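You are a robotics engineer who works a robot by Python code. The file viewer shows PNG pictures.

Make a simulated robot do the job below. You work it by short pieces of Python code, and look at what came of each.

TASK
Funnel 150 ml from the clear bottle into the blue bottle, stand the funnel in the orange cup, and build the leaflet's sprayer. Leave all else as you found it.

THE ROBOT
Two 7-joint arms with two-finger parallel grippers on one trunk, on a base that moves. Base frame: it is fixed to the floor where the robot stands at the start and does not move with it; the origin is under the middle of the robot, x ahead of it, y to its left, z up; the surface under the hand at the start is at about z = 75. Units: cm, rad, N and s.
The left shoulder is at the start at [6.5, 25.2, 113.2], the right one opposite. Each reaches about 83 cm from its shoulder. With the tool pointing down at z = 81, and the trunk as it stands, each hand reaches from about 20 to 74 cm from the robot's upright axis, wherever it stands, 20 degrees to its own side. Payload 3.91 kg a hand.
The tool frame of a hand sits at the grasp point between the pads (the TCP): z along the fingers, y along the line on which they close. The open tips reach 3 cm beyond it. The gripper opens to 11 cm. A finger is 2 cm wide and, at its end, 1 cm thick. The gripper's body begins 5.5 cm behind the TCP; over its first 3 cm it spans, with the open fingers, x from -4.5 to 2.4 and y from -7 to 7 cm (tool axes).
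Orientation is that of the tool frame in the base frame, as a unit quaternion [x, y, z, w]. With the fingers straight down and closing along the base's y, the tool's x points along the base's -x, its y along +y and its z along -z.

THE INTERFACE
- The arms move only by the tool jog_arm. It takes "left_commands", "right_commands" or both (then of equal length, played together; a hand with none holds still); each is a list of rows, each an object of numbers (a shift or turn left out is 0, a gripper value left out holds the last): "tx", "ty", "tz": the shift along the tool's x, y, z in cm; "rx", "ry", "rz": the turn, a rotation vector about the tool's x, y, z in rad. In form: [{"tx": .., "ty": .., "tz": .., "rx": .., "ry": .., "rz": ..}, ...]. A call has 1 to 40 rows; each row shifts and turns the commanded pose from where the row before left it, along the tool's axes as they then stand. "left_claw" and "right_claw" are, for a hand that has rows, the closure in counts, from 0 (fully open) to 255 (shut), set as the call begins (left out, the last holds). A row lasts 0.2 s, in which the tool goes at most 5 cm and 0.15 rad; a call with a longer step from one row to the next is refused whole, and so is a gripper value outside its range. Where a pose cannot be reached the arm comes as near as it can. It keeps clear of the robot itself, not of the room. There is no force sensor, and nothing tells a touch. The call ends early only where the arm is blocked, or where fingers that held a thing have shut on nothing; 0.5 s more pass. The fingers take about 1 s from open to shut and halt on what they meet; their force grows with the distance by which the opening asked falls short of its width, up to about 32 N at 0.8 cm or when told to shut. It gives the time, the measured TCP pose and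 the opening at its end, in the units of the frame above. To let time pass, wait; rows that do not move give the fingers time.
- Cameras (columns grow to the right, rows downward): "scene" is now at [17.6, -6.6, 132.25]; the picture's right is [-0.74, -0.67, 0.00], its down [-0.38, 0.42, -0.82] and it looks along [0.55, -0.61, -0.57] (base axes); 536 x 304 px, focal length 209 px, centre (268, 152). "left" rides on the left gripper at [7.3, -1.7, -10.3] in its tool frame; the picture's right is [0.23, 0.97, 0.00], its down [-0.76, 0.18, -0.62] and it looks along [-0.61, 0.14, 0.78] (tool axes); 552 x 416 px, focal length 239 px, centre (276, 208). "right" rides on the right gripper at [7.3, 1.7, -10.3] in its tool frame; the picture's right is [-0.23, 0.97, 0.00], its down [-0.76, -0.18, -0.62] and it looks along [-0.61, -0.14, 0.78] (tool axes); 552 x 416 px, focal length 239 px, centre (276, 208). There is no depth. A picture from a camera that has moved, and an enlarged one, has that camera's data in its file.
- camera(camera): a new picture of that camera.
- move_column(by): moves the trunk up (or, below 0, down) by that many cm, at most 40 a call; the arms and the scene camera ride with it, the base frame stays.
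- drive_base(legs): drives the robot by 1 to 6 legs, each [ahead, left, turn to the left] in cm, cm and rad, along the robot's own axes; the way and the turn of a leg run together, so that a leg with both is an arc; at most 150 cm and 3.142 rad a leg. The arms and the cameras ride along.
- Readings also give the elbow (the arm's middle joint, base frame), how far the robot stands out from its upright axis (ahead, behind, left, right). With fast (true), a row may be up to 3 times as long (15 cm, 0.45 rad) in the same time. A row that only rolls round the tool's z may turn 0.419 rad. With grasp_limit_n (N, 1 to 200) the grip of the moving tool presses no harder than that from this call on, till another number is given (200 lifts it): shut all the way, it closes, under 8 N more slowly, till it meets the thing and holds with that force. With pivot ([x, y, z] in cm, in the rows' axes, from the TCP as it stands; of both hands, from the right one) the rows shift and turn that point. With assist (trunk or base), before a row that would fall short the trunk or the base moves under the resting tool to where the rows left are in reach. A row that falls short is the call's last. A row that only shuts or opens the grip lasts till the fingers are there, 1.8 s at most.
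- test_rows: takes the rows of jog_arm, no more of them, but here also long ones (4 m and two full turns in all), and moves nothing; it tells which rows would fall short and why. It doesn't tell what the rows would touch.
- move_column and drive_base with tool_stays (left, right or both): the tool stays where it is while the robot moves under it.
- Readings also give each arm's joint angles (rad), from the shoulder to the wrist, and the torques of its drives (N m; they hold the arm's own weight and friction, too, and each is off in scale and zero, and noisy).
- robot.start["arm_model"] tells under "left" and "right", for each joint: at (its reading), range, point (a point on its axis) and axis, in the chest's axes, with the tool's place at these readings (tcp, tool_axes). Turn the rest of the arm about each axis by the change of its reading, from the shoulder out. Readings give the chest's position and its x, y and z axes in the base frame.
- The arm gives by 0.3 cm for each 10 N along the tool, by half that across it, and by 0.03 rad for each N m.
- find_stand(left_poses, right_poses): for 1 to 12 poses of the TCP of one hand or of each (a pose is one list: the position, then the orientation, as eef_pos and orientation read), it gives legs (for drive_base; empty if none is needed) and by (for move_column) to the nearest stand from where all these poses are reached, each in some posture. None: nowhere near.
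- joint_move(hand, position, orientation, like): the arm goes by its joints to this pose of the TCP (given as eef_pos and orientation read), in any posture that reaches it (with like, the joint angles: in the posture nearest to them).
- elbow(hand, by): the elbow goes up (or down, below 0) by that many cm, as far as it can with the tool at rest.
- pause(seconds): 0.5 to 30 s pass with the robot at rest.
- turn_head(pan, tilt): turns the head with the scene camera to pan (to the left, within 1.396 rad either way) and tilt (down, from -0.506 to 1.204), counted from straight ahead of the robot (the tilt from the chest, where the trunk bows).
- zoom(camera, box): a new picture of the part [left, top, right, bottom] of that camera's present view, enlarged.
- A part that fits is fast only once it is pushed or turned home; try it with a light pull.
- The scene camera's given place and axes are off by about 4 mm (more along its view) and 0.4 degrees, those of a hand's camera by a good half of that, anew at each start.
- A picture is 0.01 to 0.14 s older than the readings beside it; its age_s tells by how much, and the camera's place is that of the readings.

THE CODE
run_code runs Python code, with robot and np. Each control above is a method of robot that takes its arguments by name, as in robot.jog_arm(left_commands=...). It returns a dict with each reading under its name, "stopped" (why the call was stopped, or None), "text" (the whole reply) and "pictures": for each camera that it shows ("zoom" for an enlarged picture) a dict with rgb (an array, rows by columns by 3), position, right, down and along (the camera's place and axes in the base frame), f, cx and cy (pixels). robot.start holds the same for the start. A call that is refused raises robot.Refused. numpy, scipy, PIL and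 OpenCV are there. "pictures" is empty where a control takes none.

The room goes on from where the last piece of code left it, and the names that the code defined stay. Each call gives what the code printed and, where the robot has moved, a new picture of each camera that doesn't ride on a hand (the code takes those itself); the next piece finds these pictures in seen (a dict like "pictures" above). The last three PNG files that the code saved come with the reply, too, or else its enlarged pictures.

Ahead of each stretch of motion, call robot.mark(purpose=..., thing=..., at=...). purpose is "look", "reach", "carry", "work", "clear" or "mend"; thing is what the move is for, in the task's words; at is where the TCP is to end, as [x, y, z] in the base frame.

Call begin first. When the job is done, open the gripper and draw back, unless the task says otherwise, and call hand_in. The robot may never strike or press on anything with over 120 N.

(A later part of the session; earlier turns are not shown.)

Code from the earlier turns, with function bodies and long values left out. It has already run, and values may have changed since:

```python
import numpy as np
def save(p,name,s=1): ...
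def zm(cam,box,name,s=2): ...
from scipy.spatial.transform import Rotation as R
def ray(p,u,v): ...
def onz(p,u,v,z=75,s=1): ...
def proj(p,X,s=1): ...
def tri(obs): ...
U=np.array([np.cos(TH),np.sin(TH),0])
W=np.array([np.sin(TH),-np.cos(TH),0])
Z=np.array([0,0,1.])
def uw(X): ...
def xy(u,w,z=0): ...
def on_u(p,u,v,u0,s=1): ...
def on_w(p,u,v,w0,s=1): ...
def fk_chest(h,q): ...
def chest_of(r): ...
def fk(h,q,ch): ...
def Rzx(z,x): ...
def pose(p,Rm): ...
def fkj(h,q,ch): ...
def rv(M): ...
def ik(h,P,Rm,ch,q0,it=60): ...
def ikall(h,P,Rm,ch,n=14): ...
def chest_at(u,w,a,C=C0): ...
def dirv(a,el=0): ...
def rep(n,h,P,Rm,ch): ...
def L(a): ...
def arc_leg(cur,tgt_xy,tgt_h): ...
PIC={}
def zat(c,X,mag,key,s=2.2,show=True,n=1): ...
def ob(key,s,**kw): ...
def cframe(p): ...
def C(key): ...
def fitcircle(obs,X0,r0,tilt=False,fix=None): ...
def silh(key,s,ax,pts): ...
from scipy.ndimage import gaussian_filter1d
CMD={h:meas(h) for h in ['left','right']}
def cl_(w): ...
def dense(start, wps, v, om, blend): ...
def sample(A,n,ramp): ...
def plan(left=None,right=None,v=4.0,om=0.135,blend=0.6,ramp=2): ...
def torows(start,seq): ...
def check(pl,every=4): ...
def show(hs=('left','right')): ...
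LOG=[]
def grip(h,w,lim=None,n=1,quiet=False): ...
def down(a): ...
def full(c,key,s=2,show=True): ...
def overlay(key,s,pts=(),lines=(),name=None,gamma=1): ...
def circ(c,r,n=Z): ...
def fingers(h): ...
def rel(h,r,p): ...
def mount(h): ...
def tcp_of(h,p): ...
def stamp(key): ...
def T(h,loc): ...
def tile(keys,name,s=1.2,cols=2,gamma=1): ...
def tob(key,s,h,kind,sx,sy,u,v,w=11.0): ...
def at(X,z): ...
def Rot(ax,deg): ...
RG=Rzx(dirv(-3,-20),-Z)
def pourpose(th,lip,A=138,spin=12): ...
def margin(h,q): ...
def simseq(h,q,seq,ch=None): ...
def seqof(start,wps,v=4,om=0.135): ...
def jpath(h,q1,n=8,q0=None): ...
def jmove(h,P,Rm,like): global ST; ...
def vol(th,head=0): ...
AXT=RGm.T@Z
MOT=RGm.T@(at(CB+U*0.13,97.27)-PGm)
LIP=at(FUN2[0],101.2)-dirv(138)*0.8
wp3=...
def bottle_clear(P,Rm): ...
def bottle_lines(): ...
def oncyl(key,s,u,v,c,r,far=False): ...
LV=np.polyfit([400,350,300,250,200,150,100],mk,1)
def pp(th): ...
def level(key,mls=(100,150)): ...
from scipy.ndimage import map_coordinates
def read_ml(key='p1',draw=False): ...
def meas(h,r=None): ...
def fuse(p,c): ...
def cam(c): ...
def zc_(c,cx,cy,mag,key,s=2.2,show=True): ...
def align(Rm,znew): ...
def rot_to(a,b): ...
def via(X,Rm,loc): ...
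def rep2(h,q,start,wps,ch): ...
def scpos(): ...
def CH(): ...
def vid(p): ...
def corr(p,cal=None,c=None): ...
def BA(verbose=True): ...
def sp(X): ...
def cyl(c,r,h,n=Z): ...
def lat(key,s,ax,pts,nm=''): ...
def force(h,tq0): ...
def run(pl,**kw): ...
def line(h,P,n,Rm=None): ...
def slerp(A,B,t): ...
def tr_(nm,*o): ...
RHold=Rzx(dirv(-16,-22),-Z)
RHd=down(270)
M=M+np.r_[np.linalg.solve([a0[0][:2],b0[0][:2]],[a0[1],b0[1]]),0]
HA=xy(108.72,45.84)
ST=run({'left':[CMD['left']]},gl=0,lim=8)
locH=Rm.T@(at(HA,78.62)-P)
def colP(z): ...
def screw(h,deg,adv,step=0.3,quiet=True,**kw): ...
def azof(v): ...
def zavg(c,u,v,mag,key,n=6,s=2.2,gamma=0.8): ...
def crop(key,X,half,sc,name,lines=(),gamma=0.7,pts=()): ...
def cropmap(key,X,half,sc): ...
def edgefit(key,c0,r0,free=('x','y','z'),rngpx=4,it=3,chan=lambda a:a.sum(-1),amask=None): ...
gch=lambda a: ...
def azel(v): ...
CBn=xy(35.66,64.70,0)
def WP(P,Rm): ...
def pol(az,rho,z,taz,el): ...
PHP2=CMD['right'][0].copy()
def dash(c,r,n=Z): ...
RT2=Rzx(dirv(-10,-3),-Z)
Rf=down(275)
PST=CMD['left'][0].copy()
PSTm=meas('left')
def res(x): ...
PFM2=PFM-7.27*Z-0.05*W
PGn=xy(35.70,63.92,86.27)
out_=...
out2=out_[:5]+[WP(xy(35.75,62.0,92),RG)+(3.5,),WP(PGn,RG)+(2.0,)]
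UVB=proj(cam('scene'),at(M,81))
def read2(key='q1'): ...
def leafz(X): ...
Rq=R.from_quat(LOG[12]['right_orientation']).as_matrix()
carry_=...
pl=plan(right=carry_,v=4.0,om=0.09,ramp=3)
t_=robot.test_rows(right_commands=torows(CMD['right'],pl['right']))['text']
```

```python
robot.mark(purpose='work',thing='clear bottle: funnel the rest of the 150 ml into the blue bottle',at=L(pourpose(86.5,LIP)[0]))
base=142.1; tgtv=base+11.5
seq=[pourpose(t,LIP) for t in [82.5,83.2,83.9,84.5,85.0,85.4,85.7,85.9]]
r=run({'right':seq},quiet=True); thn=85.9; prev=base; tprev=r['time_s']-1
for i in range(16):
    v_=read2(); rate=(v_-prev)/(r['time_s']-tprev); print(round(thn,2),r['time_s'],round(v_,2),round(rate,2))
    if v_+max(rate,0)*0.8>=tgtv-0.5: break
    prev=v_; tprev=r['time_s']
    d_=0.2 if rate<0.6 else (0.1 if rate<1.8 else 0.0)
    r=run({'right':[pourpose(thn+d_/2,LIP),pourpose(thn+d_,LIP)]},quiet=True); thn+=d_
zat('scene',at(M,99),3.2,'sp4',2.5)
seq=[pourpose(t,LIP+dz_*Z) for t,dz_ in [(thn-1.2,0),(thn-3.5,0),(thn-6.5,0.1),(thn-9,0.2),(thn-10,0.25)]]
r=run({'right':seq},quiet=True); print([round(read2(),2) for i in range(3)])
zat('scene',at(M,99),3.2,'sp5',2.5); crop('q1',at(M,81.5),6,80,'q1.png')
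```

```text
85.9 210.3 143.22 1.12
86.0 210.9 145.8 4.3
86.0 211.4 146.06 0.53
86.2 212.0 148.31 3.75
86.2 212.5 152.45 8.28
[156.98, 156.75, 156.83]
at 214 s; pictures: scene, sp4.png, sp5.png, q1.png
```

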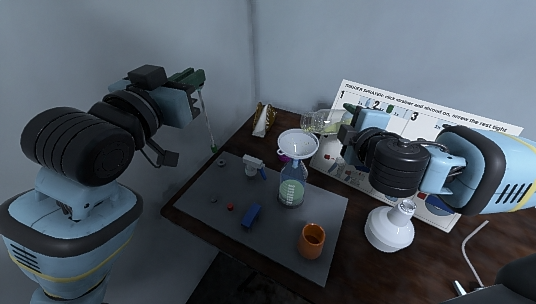

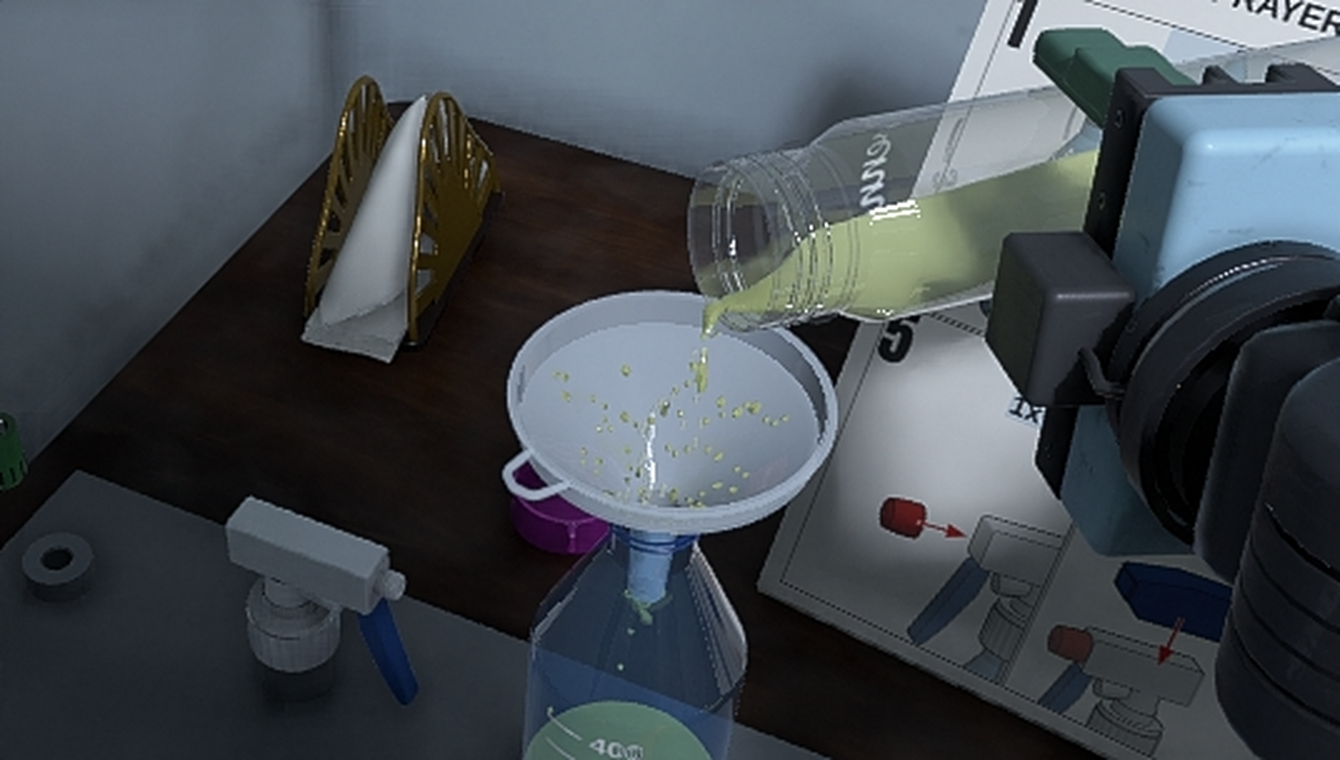

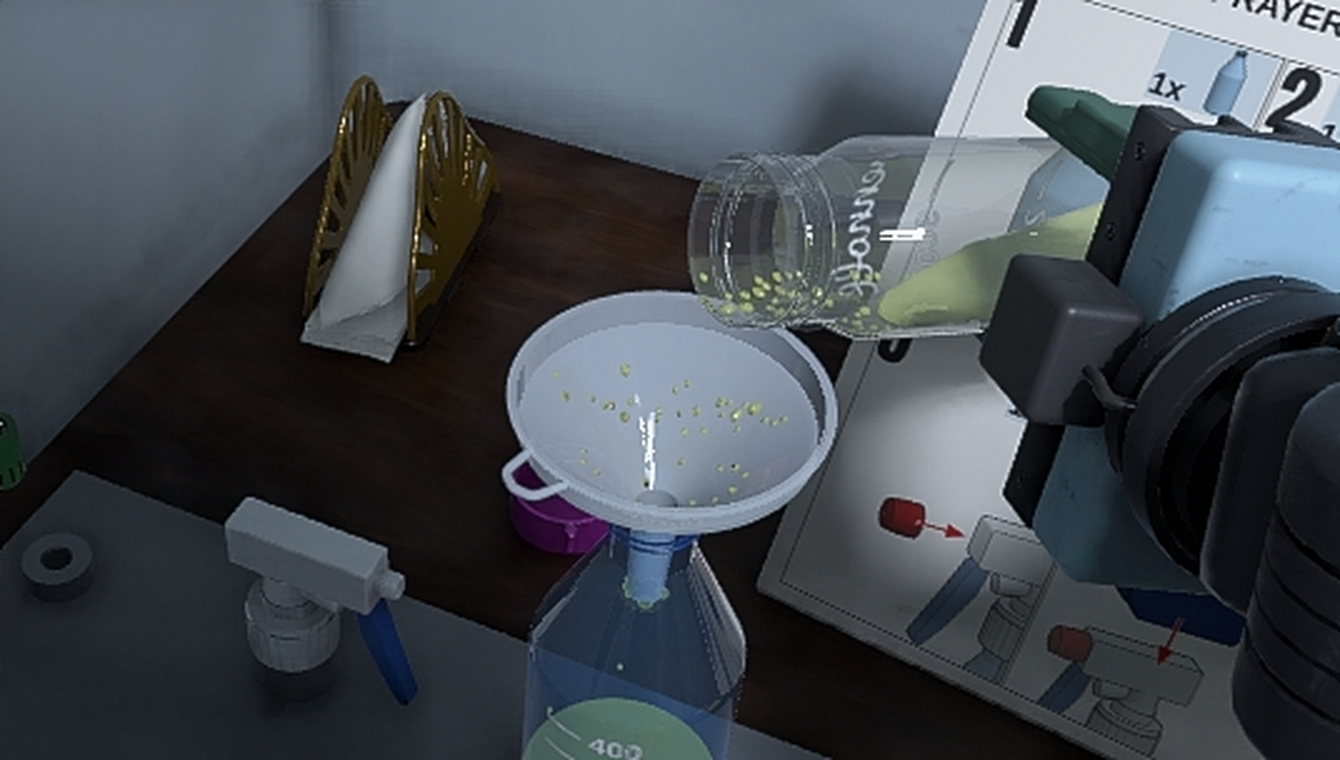

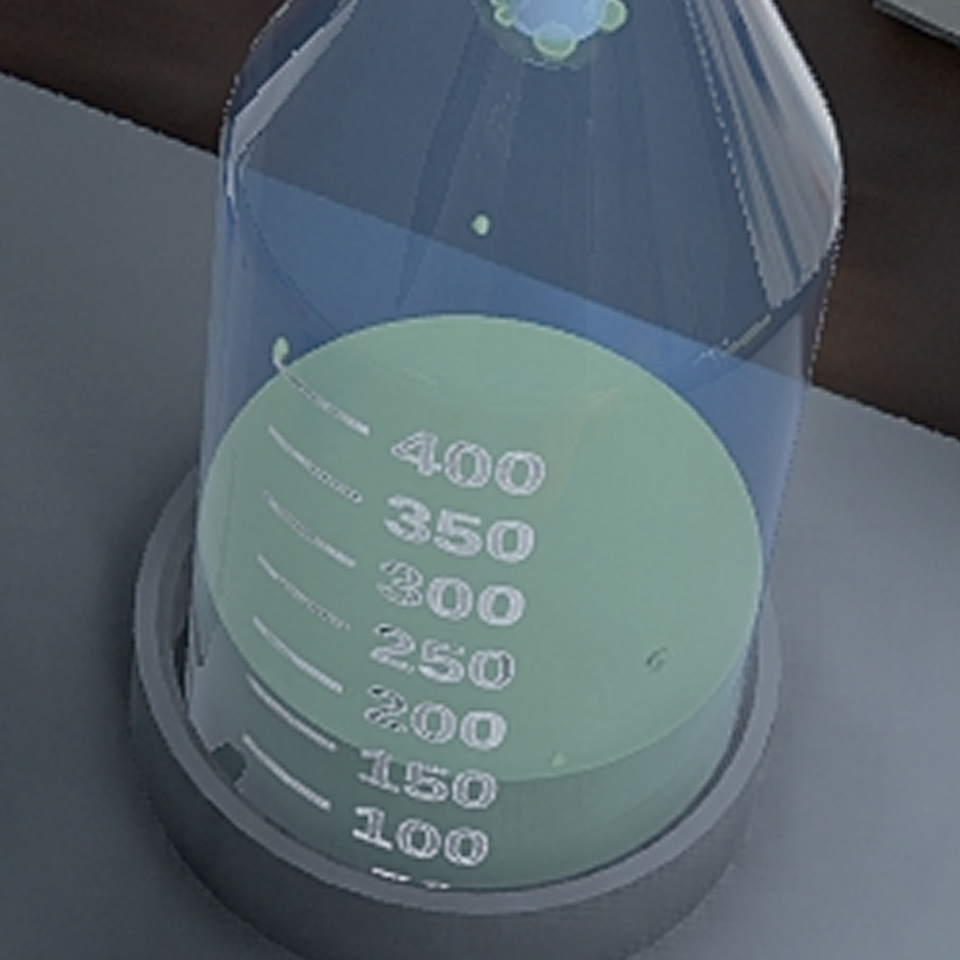

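```python
PGb=PGn-0.15*U
back_=[pourpose(70,LIP+0.9*Z),carry_[4],carry_[3],carry_[2],carry_[1],WP(at(PGb,96),RG),WP(at(PGb,88),RG)+(3.0,),WP(PGb+0.0*Z,RG)+(1.0,)]
pl=plan(right=back_,v=4.0,om=0.1,ramp=2.5); print(len(pl['right']),min(bottle_clear(*x) for x in pl['right']),min(min(X[2]-leafz(X) for X in circ(p_+R_@MOT-R_@AXT*21.8,2.8,R_@AXT)) for p_,R_ in pl['right'] if uw(p_)[0]>46))
t_=robot.test_rows(right_commands=torows(CMD['right'],pl['right']))['text']; print(t_)
if t_.startswith('every'):
    robot.mark(purpose='carry',thing='clear bottle',at=L(PGb))
    r=run(pl)
    zavg('right',255,84,3.5,'cl1',n=3); print([round(read2(),2) for i in range(3)])
    zavg('scene',520,215,6,'cbn2',s=2.5,n=3)
```

```text
33 1.3155720564198319 3.227863306831125
every row is in reach
t 222.3 chest [ 75.54  -3.55 114.14]
right tcp [35.38 63.86 86.29] err [-0.17 -0.06  0.02] rot [-0.13 -0.08  0.03] grip 5.46 el [ 27.  17. 100.] q [ 2.59  2.37 -2.31  1.85 -0.07 -0.46  1.29] tq [-1.8, -8.44, 8.7, 3.22, -0.34, 0.36, 0.05]
[156.31, 156.27, 156.23]
at 222 s; pictures: scene, cl1.png, cbn2.png
```

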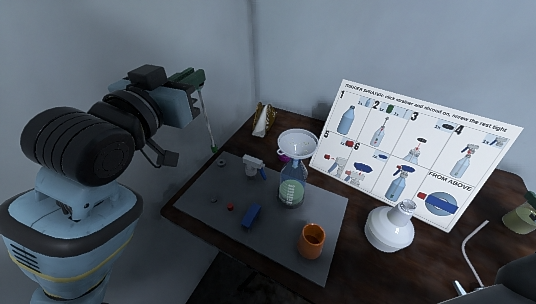

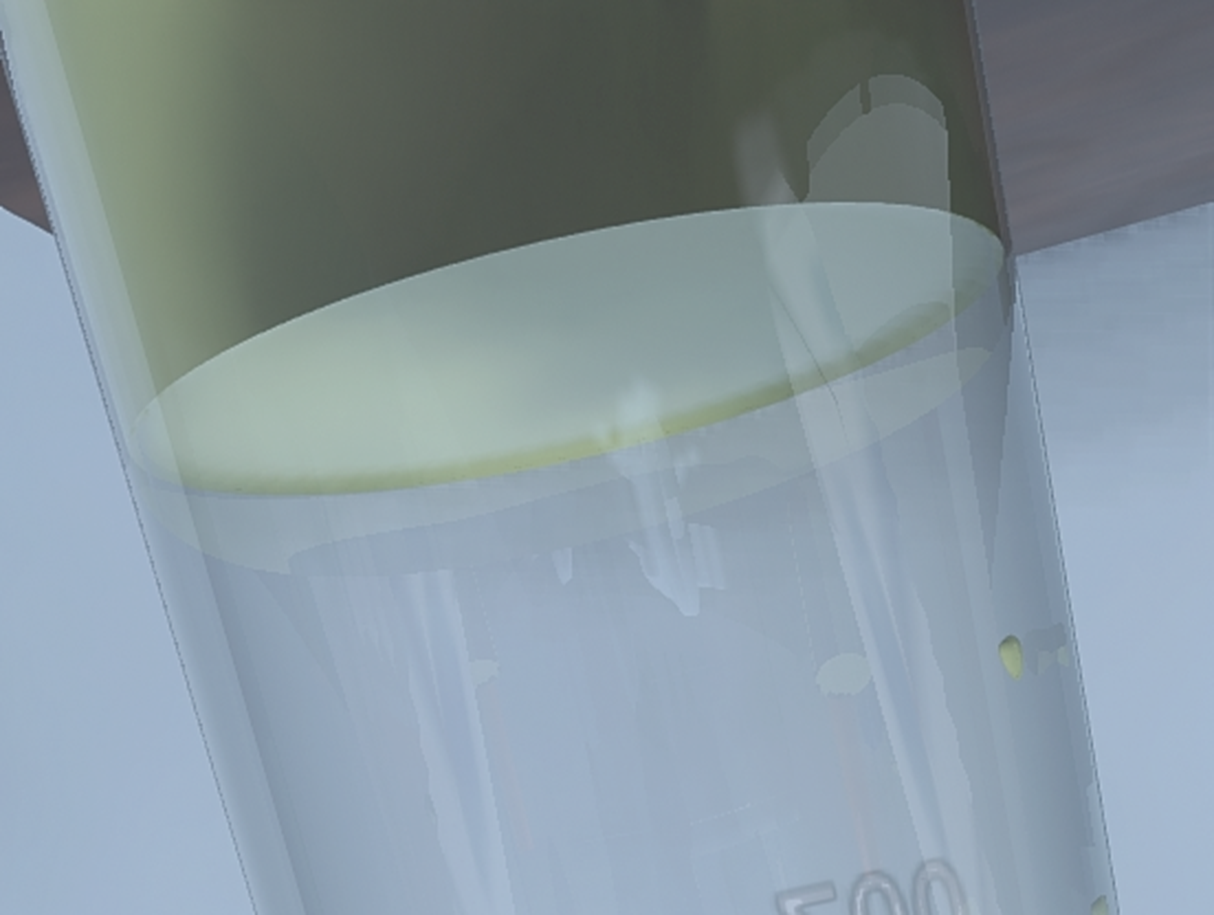

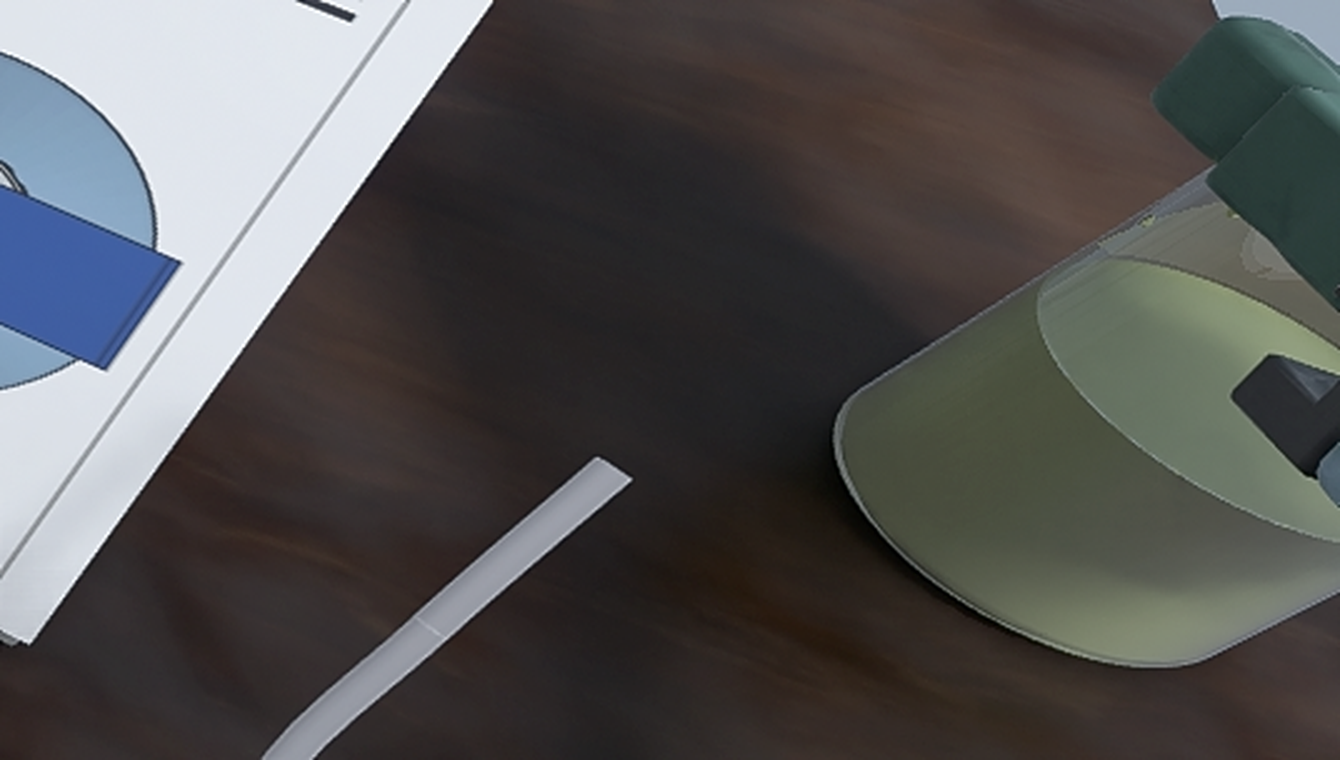

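```python
zat('scene',at(M,97),5,'sf4',2.5,n=2,show=False)
c_,r_,e_,n_=edgefit('sf4',at(M,98.64),4.7,('x','y'),rngpx=5,amask=lambda e:e@W>-0.2); print(uw(c_),e_,n_)
robot.mark(purpose='clear',thing='clear bottle',at=L(xy(36,61.8,104)))
r=grip('right',11,lim=200,quiet=True)
PFM3=at(c_,PFM2[2]-0.2)+0.12*U-0.1*W; print(uw(PFM3))
wps=[WP(xy(35.6,62.0,91),RG)+(2.5,),WP(xy(35.8,61.8,105),RG),out_[3],out_[2],out_[1],(at(PFM3,106),Rf),(PFM3,Rf,2.2)]
pl=plan(right=wps,v=4.5)
t_=robot.test_rows(right_commands=torows(CMD['right'],pl['right']))['text']; print(t_)
if t_.startswith('every') and np.linalg.norm(PFM3-PFM2)<0.6:
    robot.mark(purpose='reach',thing='funnel',at=L(PFM3))
    r=run(pl)
    full('right','rf3',show=False); overlay('rf3',2,lines=dash(c_,4.7)+fingers('right'))
    zavg('scene',520,215,4,'cbn3',s=2.5,n=1)
```

```text
[94.1  44.58 98.64] 0.016413508525204623 50
[ 94.22  44.48 100.13]
every row is in reach
t 229.5 chest [ 75.57  -3.48 114.04]
right tcp [ 94.17  44.5  100.24] err [-0.06  0.02  0.11] rot [ 0.12  0.06 -0.18] grip 11.01 el [ 64.  47. 114.] q [ 2.07  0.63 -1.43  1.67  1.61 -1.73  0.11] tq [18.0, 0.81, 8.66, 0.01, 0.11, 0.08, 0.15]
at 229 s; pictures: scene, rf3.png, cbn3.png
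```

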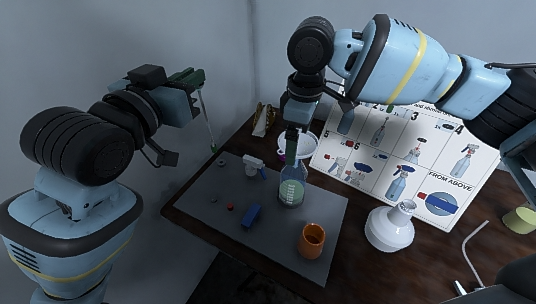

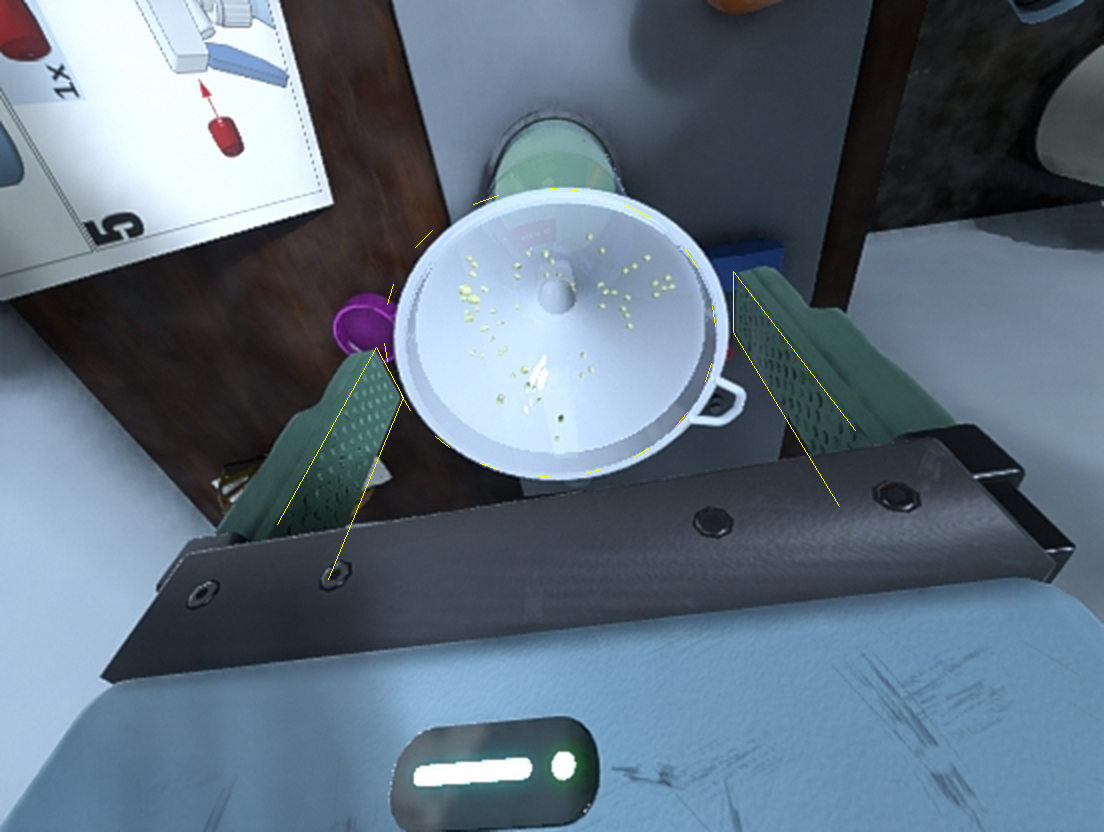

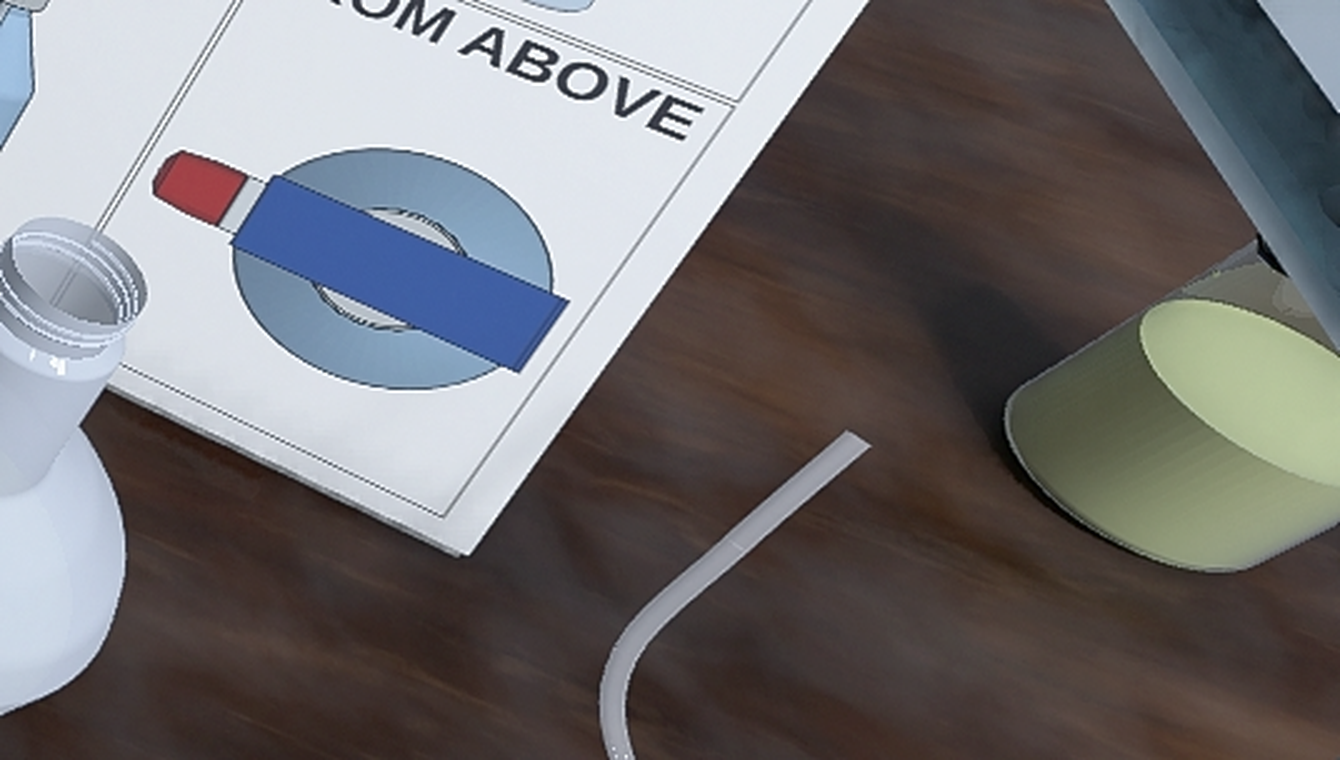

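```python
PFM4=PFM3-0.15*W
r=run({'right':[(PFM4,Rf)]*7},gr=0,lim=9)
if 8.2<ST['right_grip_width']<9.0:
    PFC3=xy(84.28,32.78,88.15)
    robot.mark(purpose='carry',thing='funnel',at=L(PFC3))
    pl=plan(right=[(at(PFM4,107),Rf,2.5),(xy(92,41.8,107.3),Rf),(xy(86,34.8,103),Rf),(at(PFC3,96),Rf),(PFC3,Rf,2.0)],v=3.5)
    r=run(pl)
zat('scene',xy(84.1,32.86,85),4,'fu2',2.5,n=2,show=False); overlay('fu2',2.5,lines=dash(xy(84.14,32.8,86.5),4.7),gamma=0.7)
full('right','rf4',show=False); overlay('rf4',2,lines=dash(xy(84.14,32.8,86.5),4.7))
```

```text
t 231.3 chest [ 75.57  -3.48 114.04]
right tcp [ 94.14  44.31 100.25] err [-0.08 -0.02  0.12] rot [ 0.13  0.09 -0.19] grip 8.76 el [ 64.  47. 114.] q [ 2.07  0.63 -1.42  1.67  1.61 -1.73  0.11] tq [18.33, 0.24, 8.7, -0.35, 0.17, 0.0, 0.1]
t 234.8 chest [ 75.58  -3.47 113.99]
right tcp [84.19 32.88 88.23] err [-0.09  0.1   0.08] rot [ 0.16 -0.01 -0.18] grip 8.65 el [ 57.  48. 109.] q [ 1.9   0.83 -1.62  2.27  1.4  -1.51  0.52] tq [14.26, 0.53, 7.77, 1.45, 0.2, -0.02, 0.12]
at 235 s; pictures: scene, fu2.png, rf4.png
```

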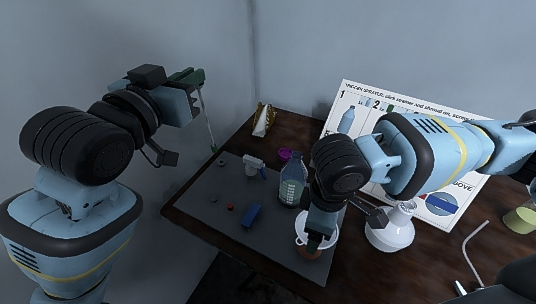

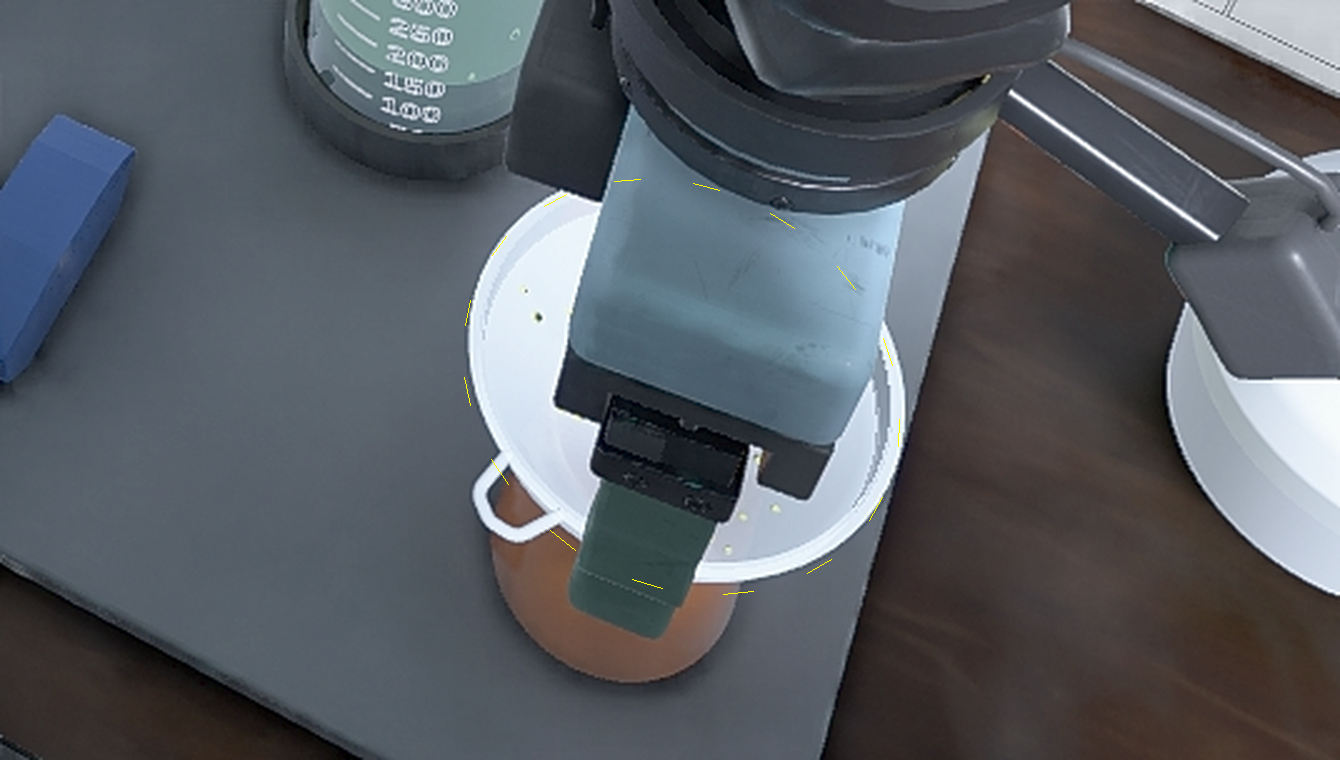

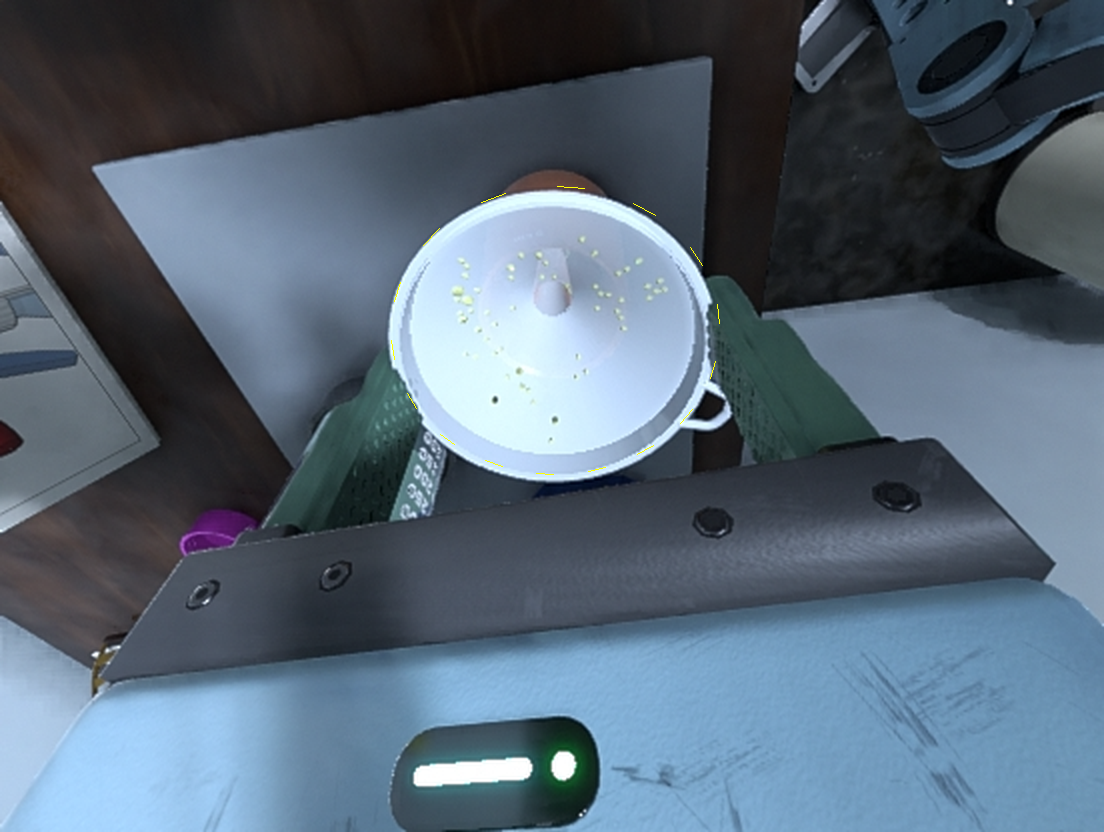

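```python
r=run({'right':[(PFC3-0.27*Z-0.05*W,Rf)]},quiet=True)
robot.mark(purpose='clear',thing='funnel',at=L(xy(79,45,110)))
r=grip('right',11,lim=200,quiet=True)
pr=plan(right=[(at(PFC3,94),Rf,2.5),(xy(83.2,34.5,100),Rf),(xy(79,45,110),Rf)],v=4)['right']
pL=plan(left=[(PST+20.5*Z+4*U,RT2),(PST+20.3*Z,RT2,2.0),(PST+18.6*Z,RT2,1.5)],v=3.0)['left']
k0=4; n=max(len(pr),k0+len(pL))
pl={'right':pr+[pr[-1]]*(n-len(pr)),'left':[CMD['left']]*k0+pL+[pL[-1]]*(n-k0-len(pL))}
robot.mark(purpose='carry',thing='dip tube with strainer and gasket',at=L(PST))
r=run(pl)
for c,k,s,mg in [('scene','st3',2.5,5),('right','rt3',2.2,4)]:
    zat(c,at(M,95),mg,k,s,n=2,show=False); overlay(k,s,lines=dash(at(M,94.6),1.3)+dash(at(M,95.6),0.6)+[[at(M,89),at(M,100)]],gamma=0.65)
full('left','lf2')
```

```text
t 239.1 chest [ 75.57  -3.48 114.06]
right tcp [ 78.78  44.92 110.03] err [-0.22 -0.08  0.03] rot [ 0.11  0.12 -0.16] grip 11.0 el [ 50.  46. 118.] q [ 2.3   1.04 -1.38  1.98  1.86 -1.89  0.07] tq [13.13, -2.07, 7.72, -1.7, 0.18, 0.01, 0.09]
left tcp [ 94.53  42.38 115.05] err [-0.02  0.04 -0.06] rot [ 0.02 -0.07 -0.03] grip 1.02 el [106.   5.  92.] q [ 1.28 -0.2  -0.71  1.88  0.3  -1.03  0.22] tq [14.42, -6.91, 4.38, 5.4, -0.42, 0.88, -0.08]
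at 239 s; pictures: scene, st3.png, rt3.png, lf2.png
```

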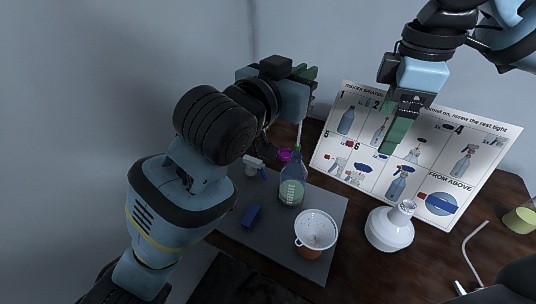

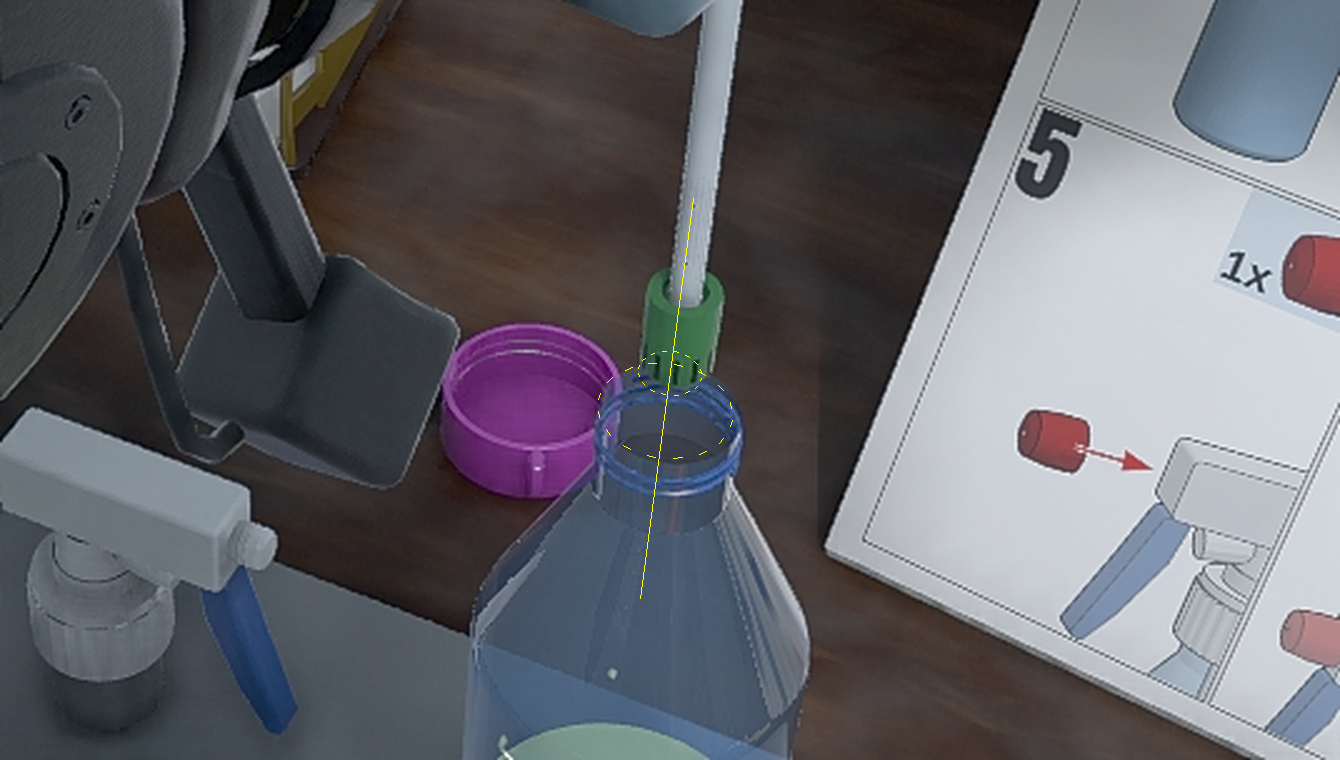

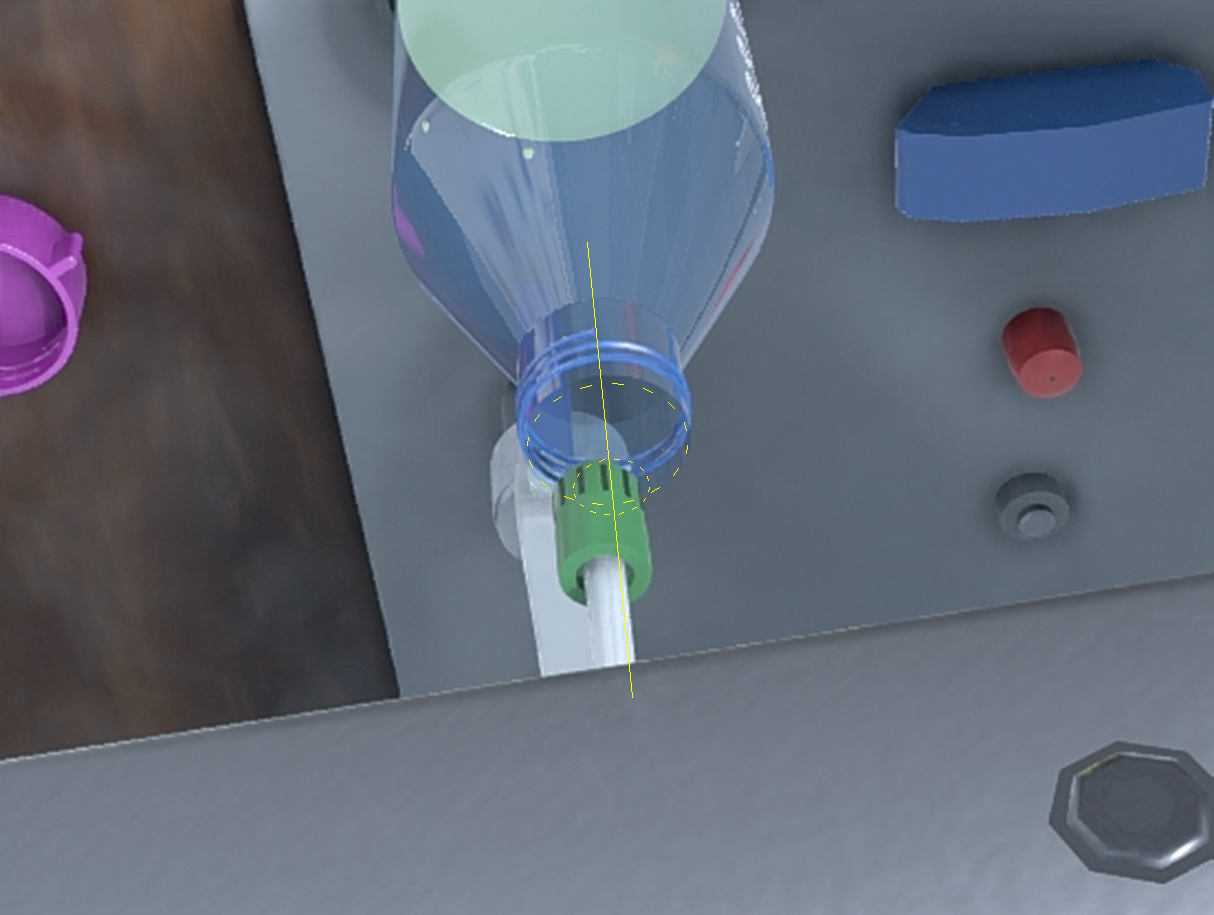

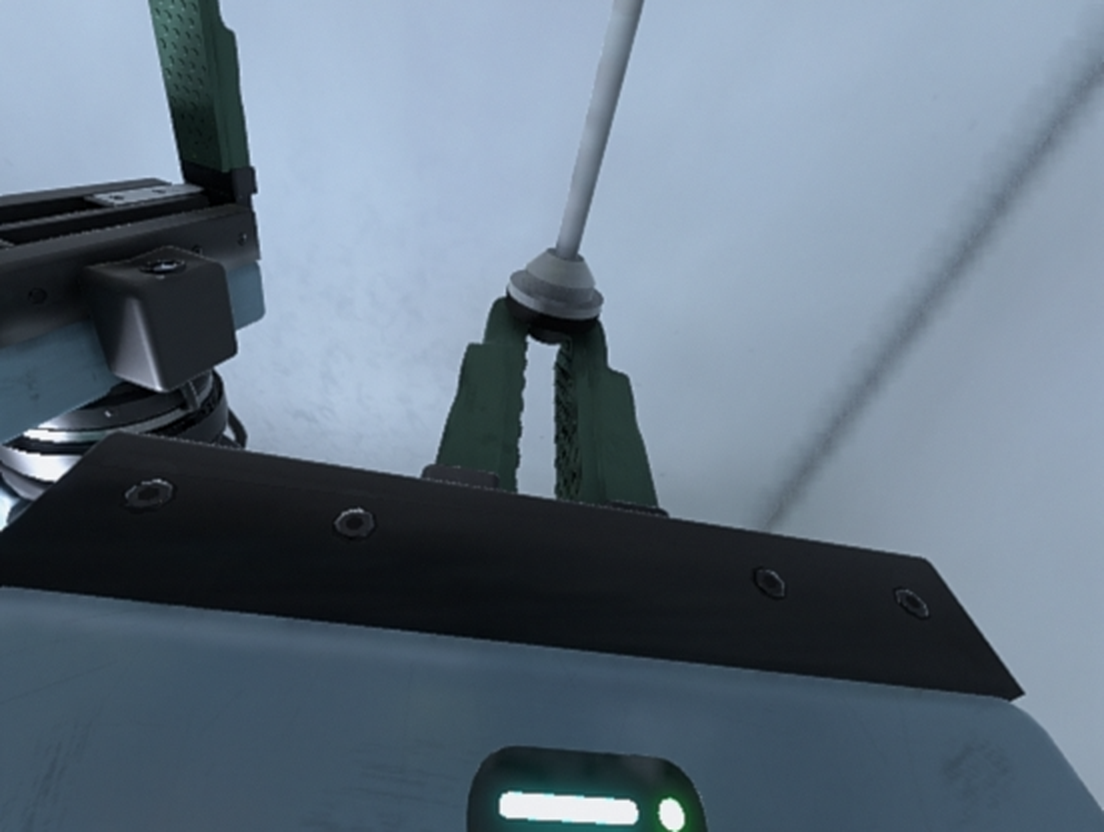

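```python
PST2=PST-0.06*U-0.10*W+0.10*Z
r=run(plan(left=[(PST2+14*Z,RT2,2.0),(PST2+2*Z,RT2,3.0),(PST2,RT2,1.0)],v=3.0))
print(uw(meas('left')[0]),uw(PSTm[0]))
zat('left',at(M,95.5),3,'lt3',n=2)
```

```text
t 241.7 chest [ 75.57  -3.48 114.07]
left tcp [94.41 42.3  96.51] err [-0.07  0.06 -0.09] rot [-0.09 -0.11 -0.05] grip 1.02 el [104.  -3.  85.] q [ 0.94 -0.04 -0.84  1.77  0.21 -0.58  0.14] tq [11.23, -6.91, 3.5, 6.92, -0.25, 0.59, -0.08]
[94.41 42.3  96.51] [94.47 42.26 96.5 ]
at 242 s; pictures: scene, lt3.png
```

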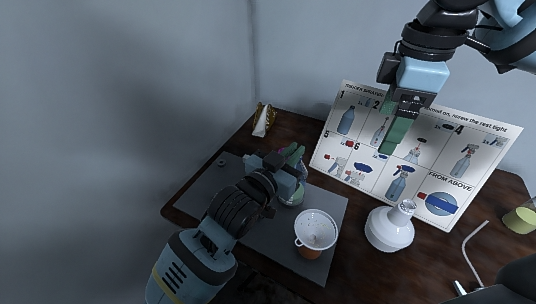

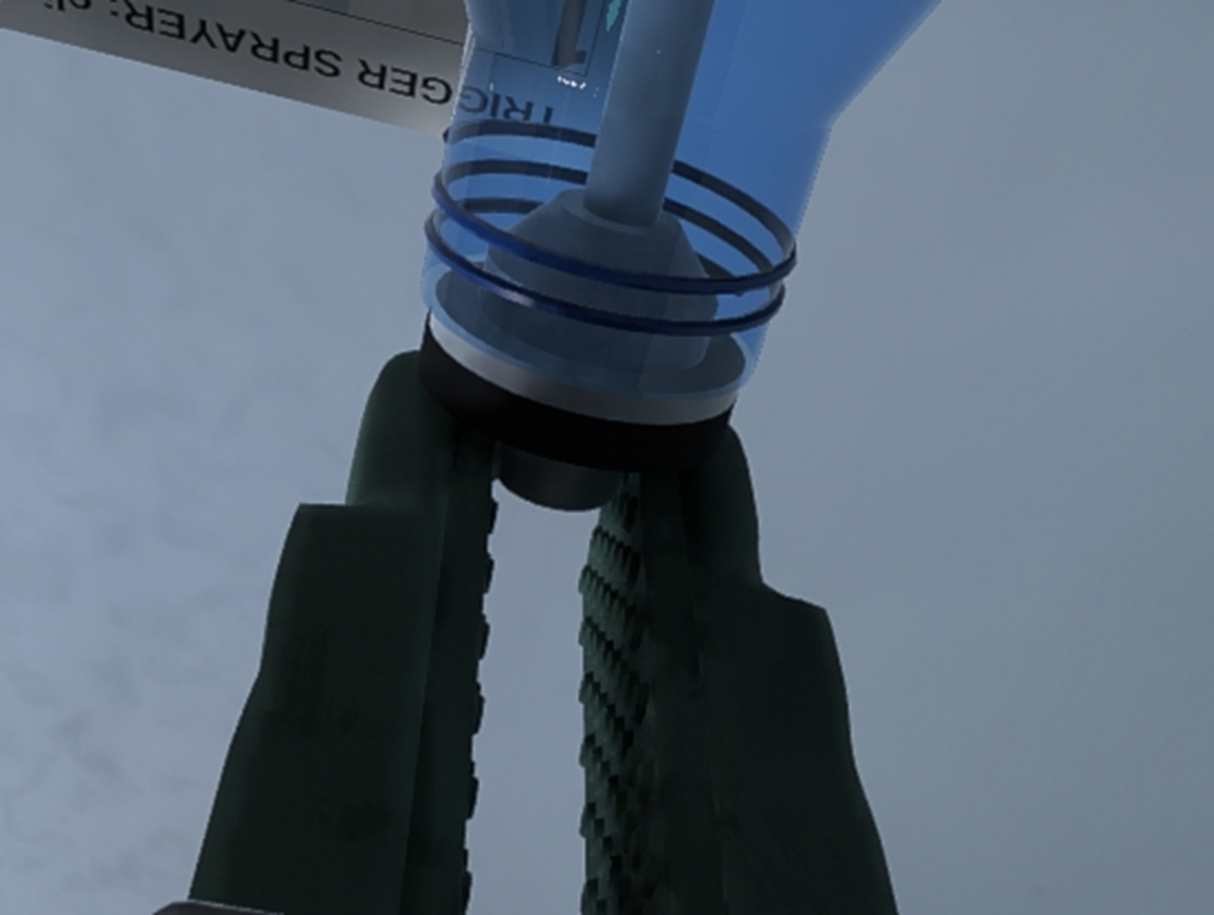

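```python
robot.mark(purpose='clear',thing='dip tube',at=L(PST2))
r=grip('left',9.4,lim=200,quiet=True)
PHL2=xy(94.60,42.45,84.40)
pL=plan(left=[(PHL2,RHold)],v=2.2)['left']
pr=plan(right=[(xy(104,45.8,107.5),RHd),(at(PHP2,97),RHd),(at(PHP2,90),RHd),(PHP2,RHd,1.8)],v=4.2)['right']
n=len(pr)+2
pl={'left':pL+[pL[-1]]*(n-len(pL)),'right':[CMD['right']]*2+pr}
robot.mark(purpose='reach',thing='spray head',at=L(PHP2))
r=run(pl,gr=4.5)
full('left','l4'); full('right','r4'); zat('scene',at(M,95.5),6,'st4',2.5,n=2)
P_,R_=meas('left'); print('axis in left',R_.T@(at(M,83.6)-P_)); P_,R_=meas('right'); print(R_.T@(at(HA,78.62)-P_),locH)
```

```text
t 246.7 chest [ 75.56  -3.48 114.07]
left tcp [94.57 42.52 84.36] err [-0.03  0.07 -0.04] rot [-0.05  0.02 -0.08] grip 9.37 el [108.  -4.  86.] q [ 1.04  0.04 -0.98  1.57  0.45 -0.65  0.06] tq [13.16, -6.46, 5.24, 7.15, -0.22, 0.74, -0.02]
right tcp [108.76  45.84  86.14] err [-0.03  0.04 -0.06] rot [-0.05  0.03 -0.26] grip 4.42 el [ 79.  40. 109.] q [ 1.92  0.13 -1.61  0.89  1.51 -1.45 -0.08] tq [21.74, -0.58, 6.39, 0.04, 0.13, 0.07, 0.07]
axis in left [0.03 0.07 1.96]
[0.05 0.01 7.52] [ 0.05 -0.03  7.54]
at 247 s; pictures: scene, l4.png, r4.png, st4.png
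```

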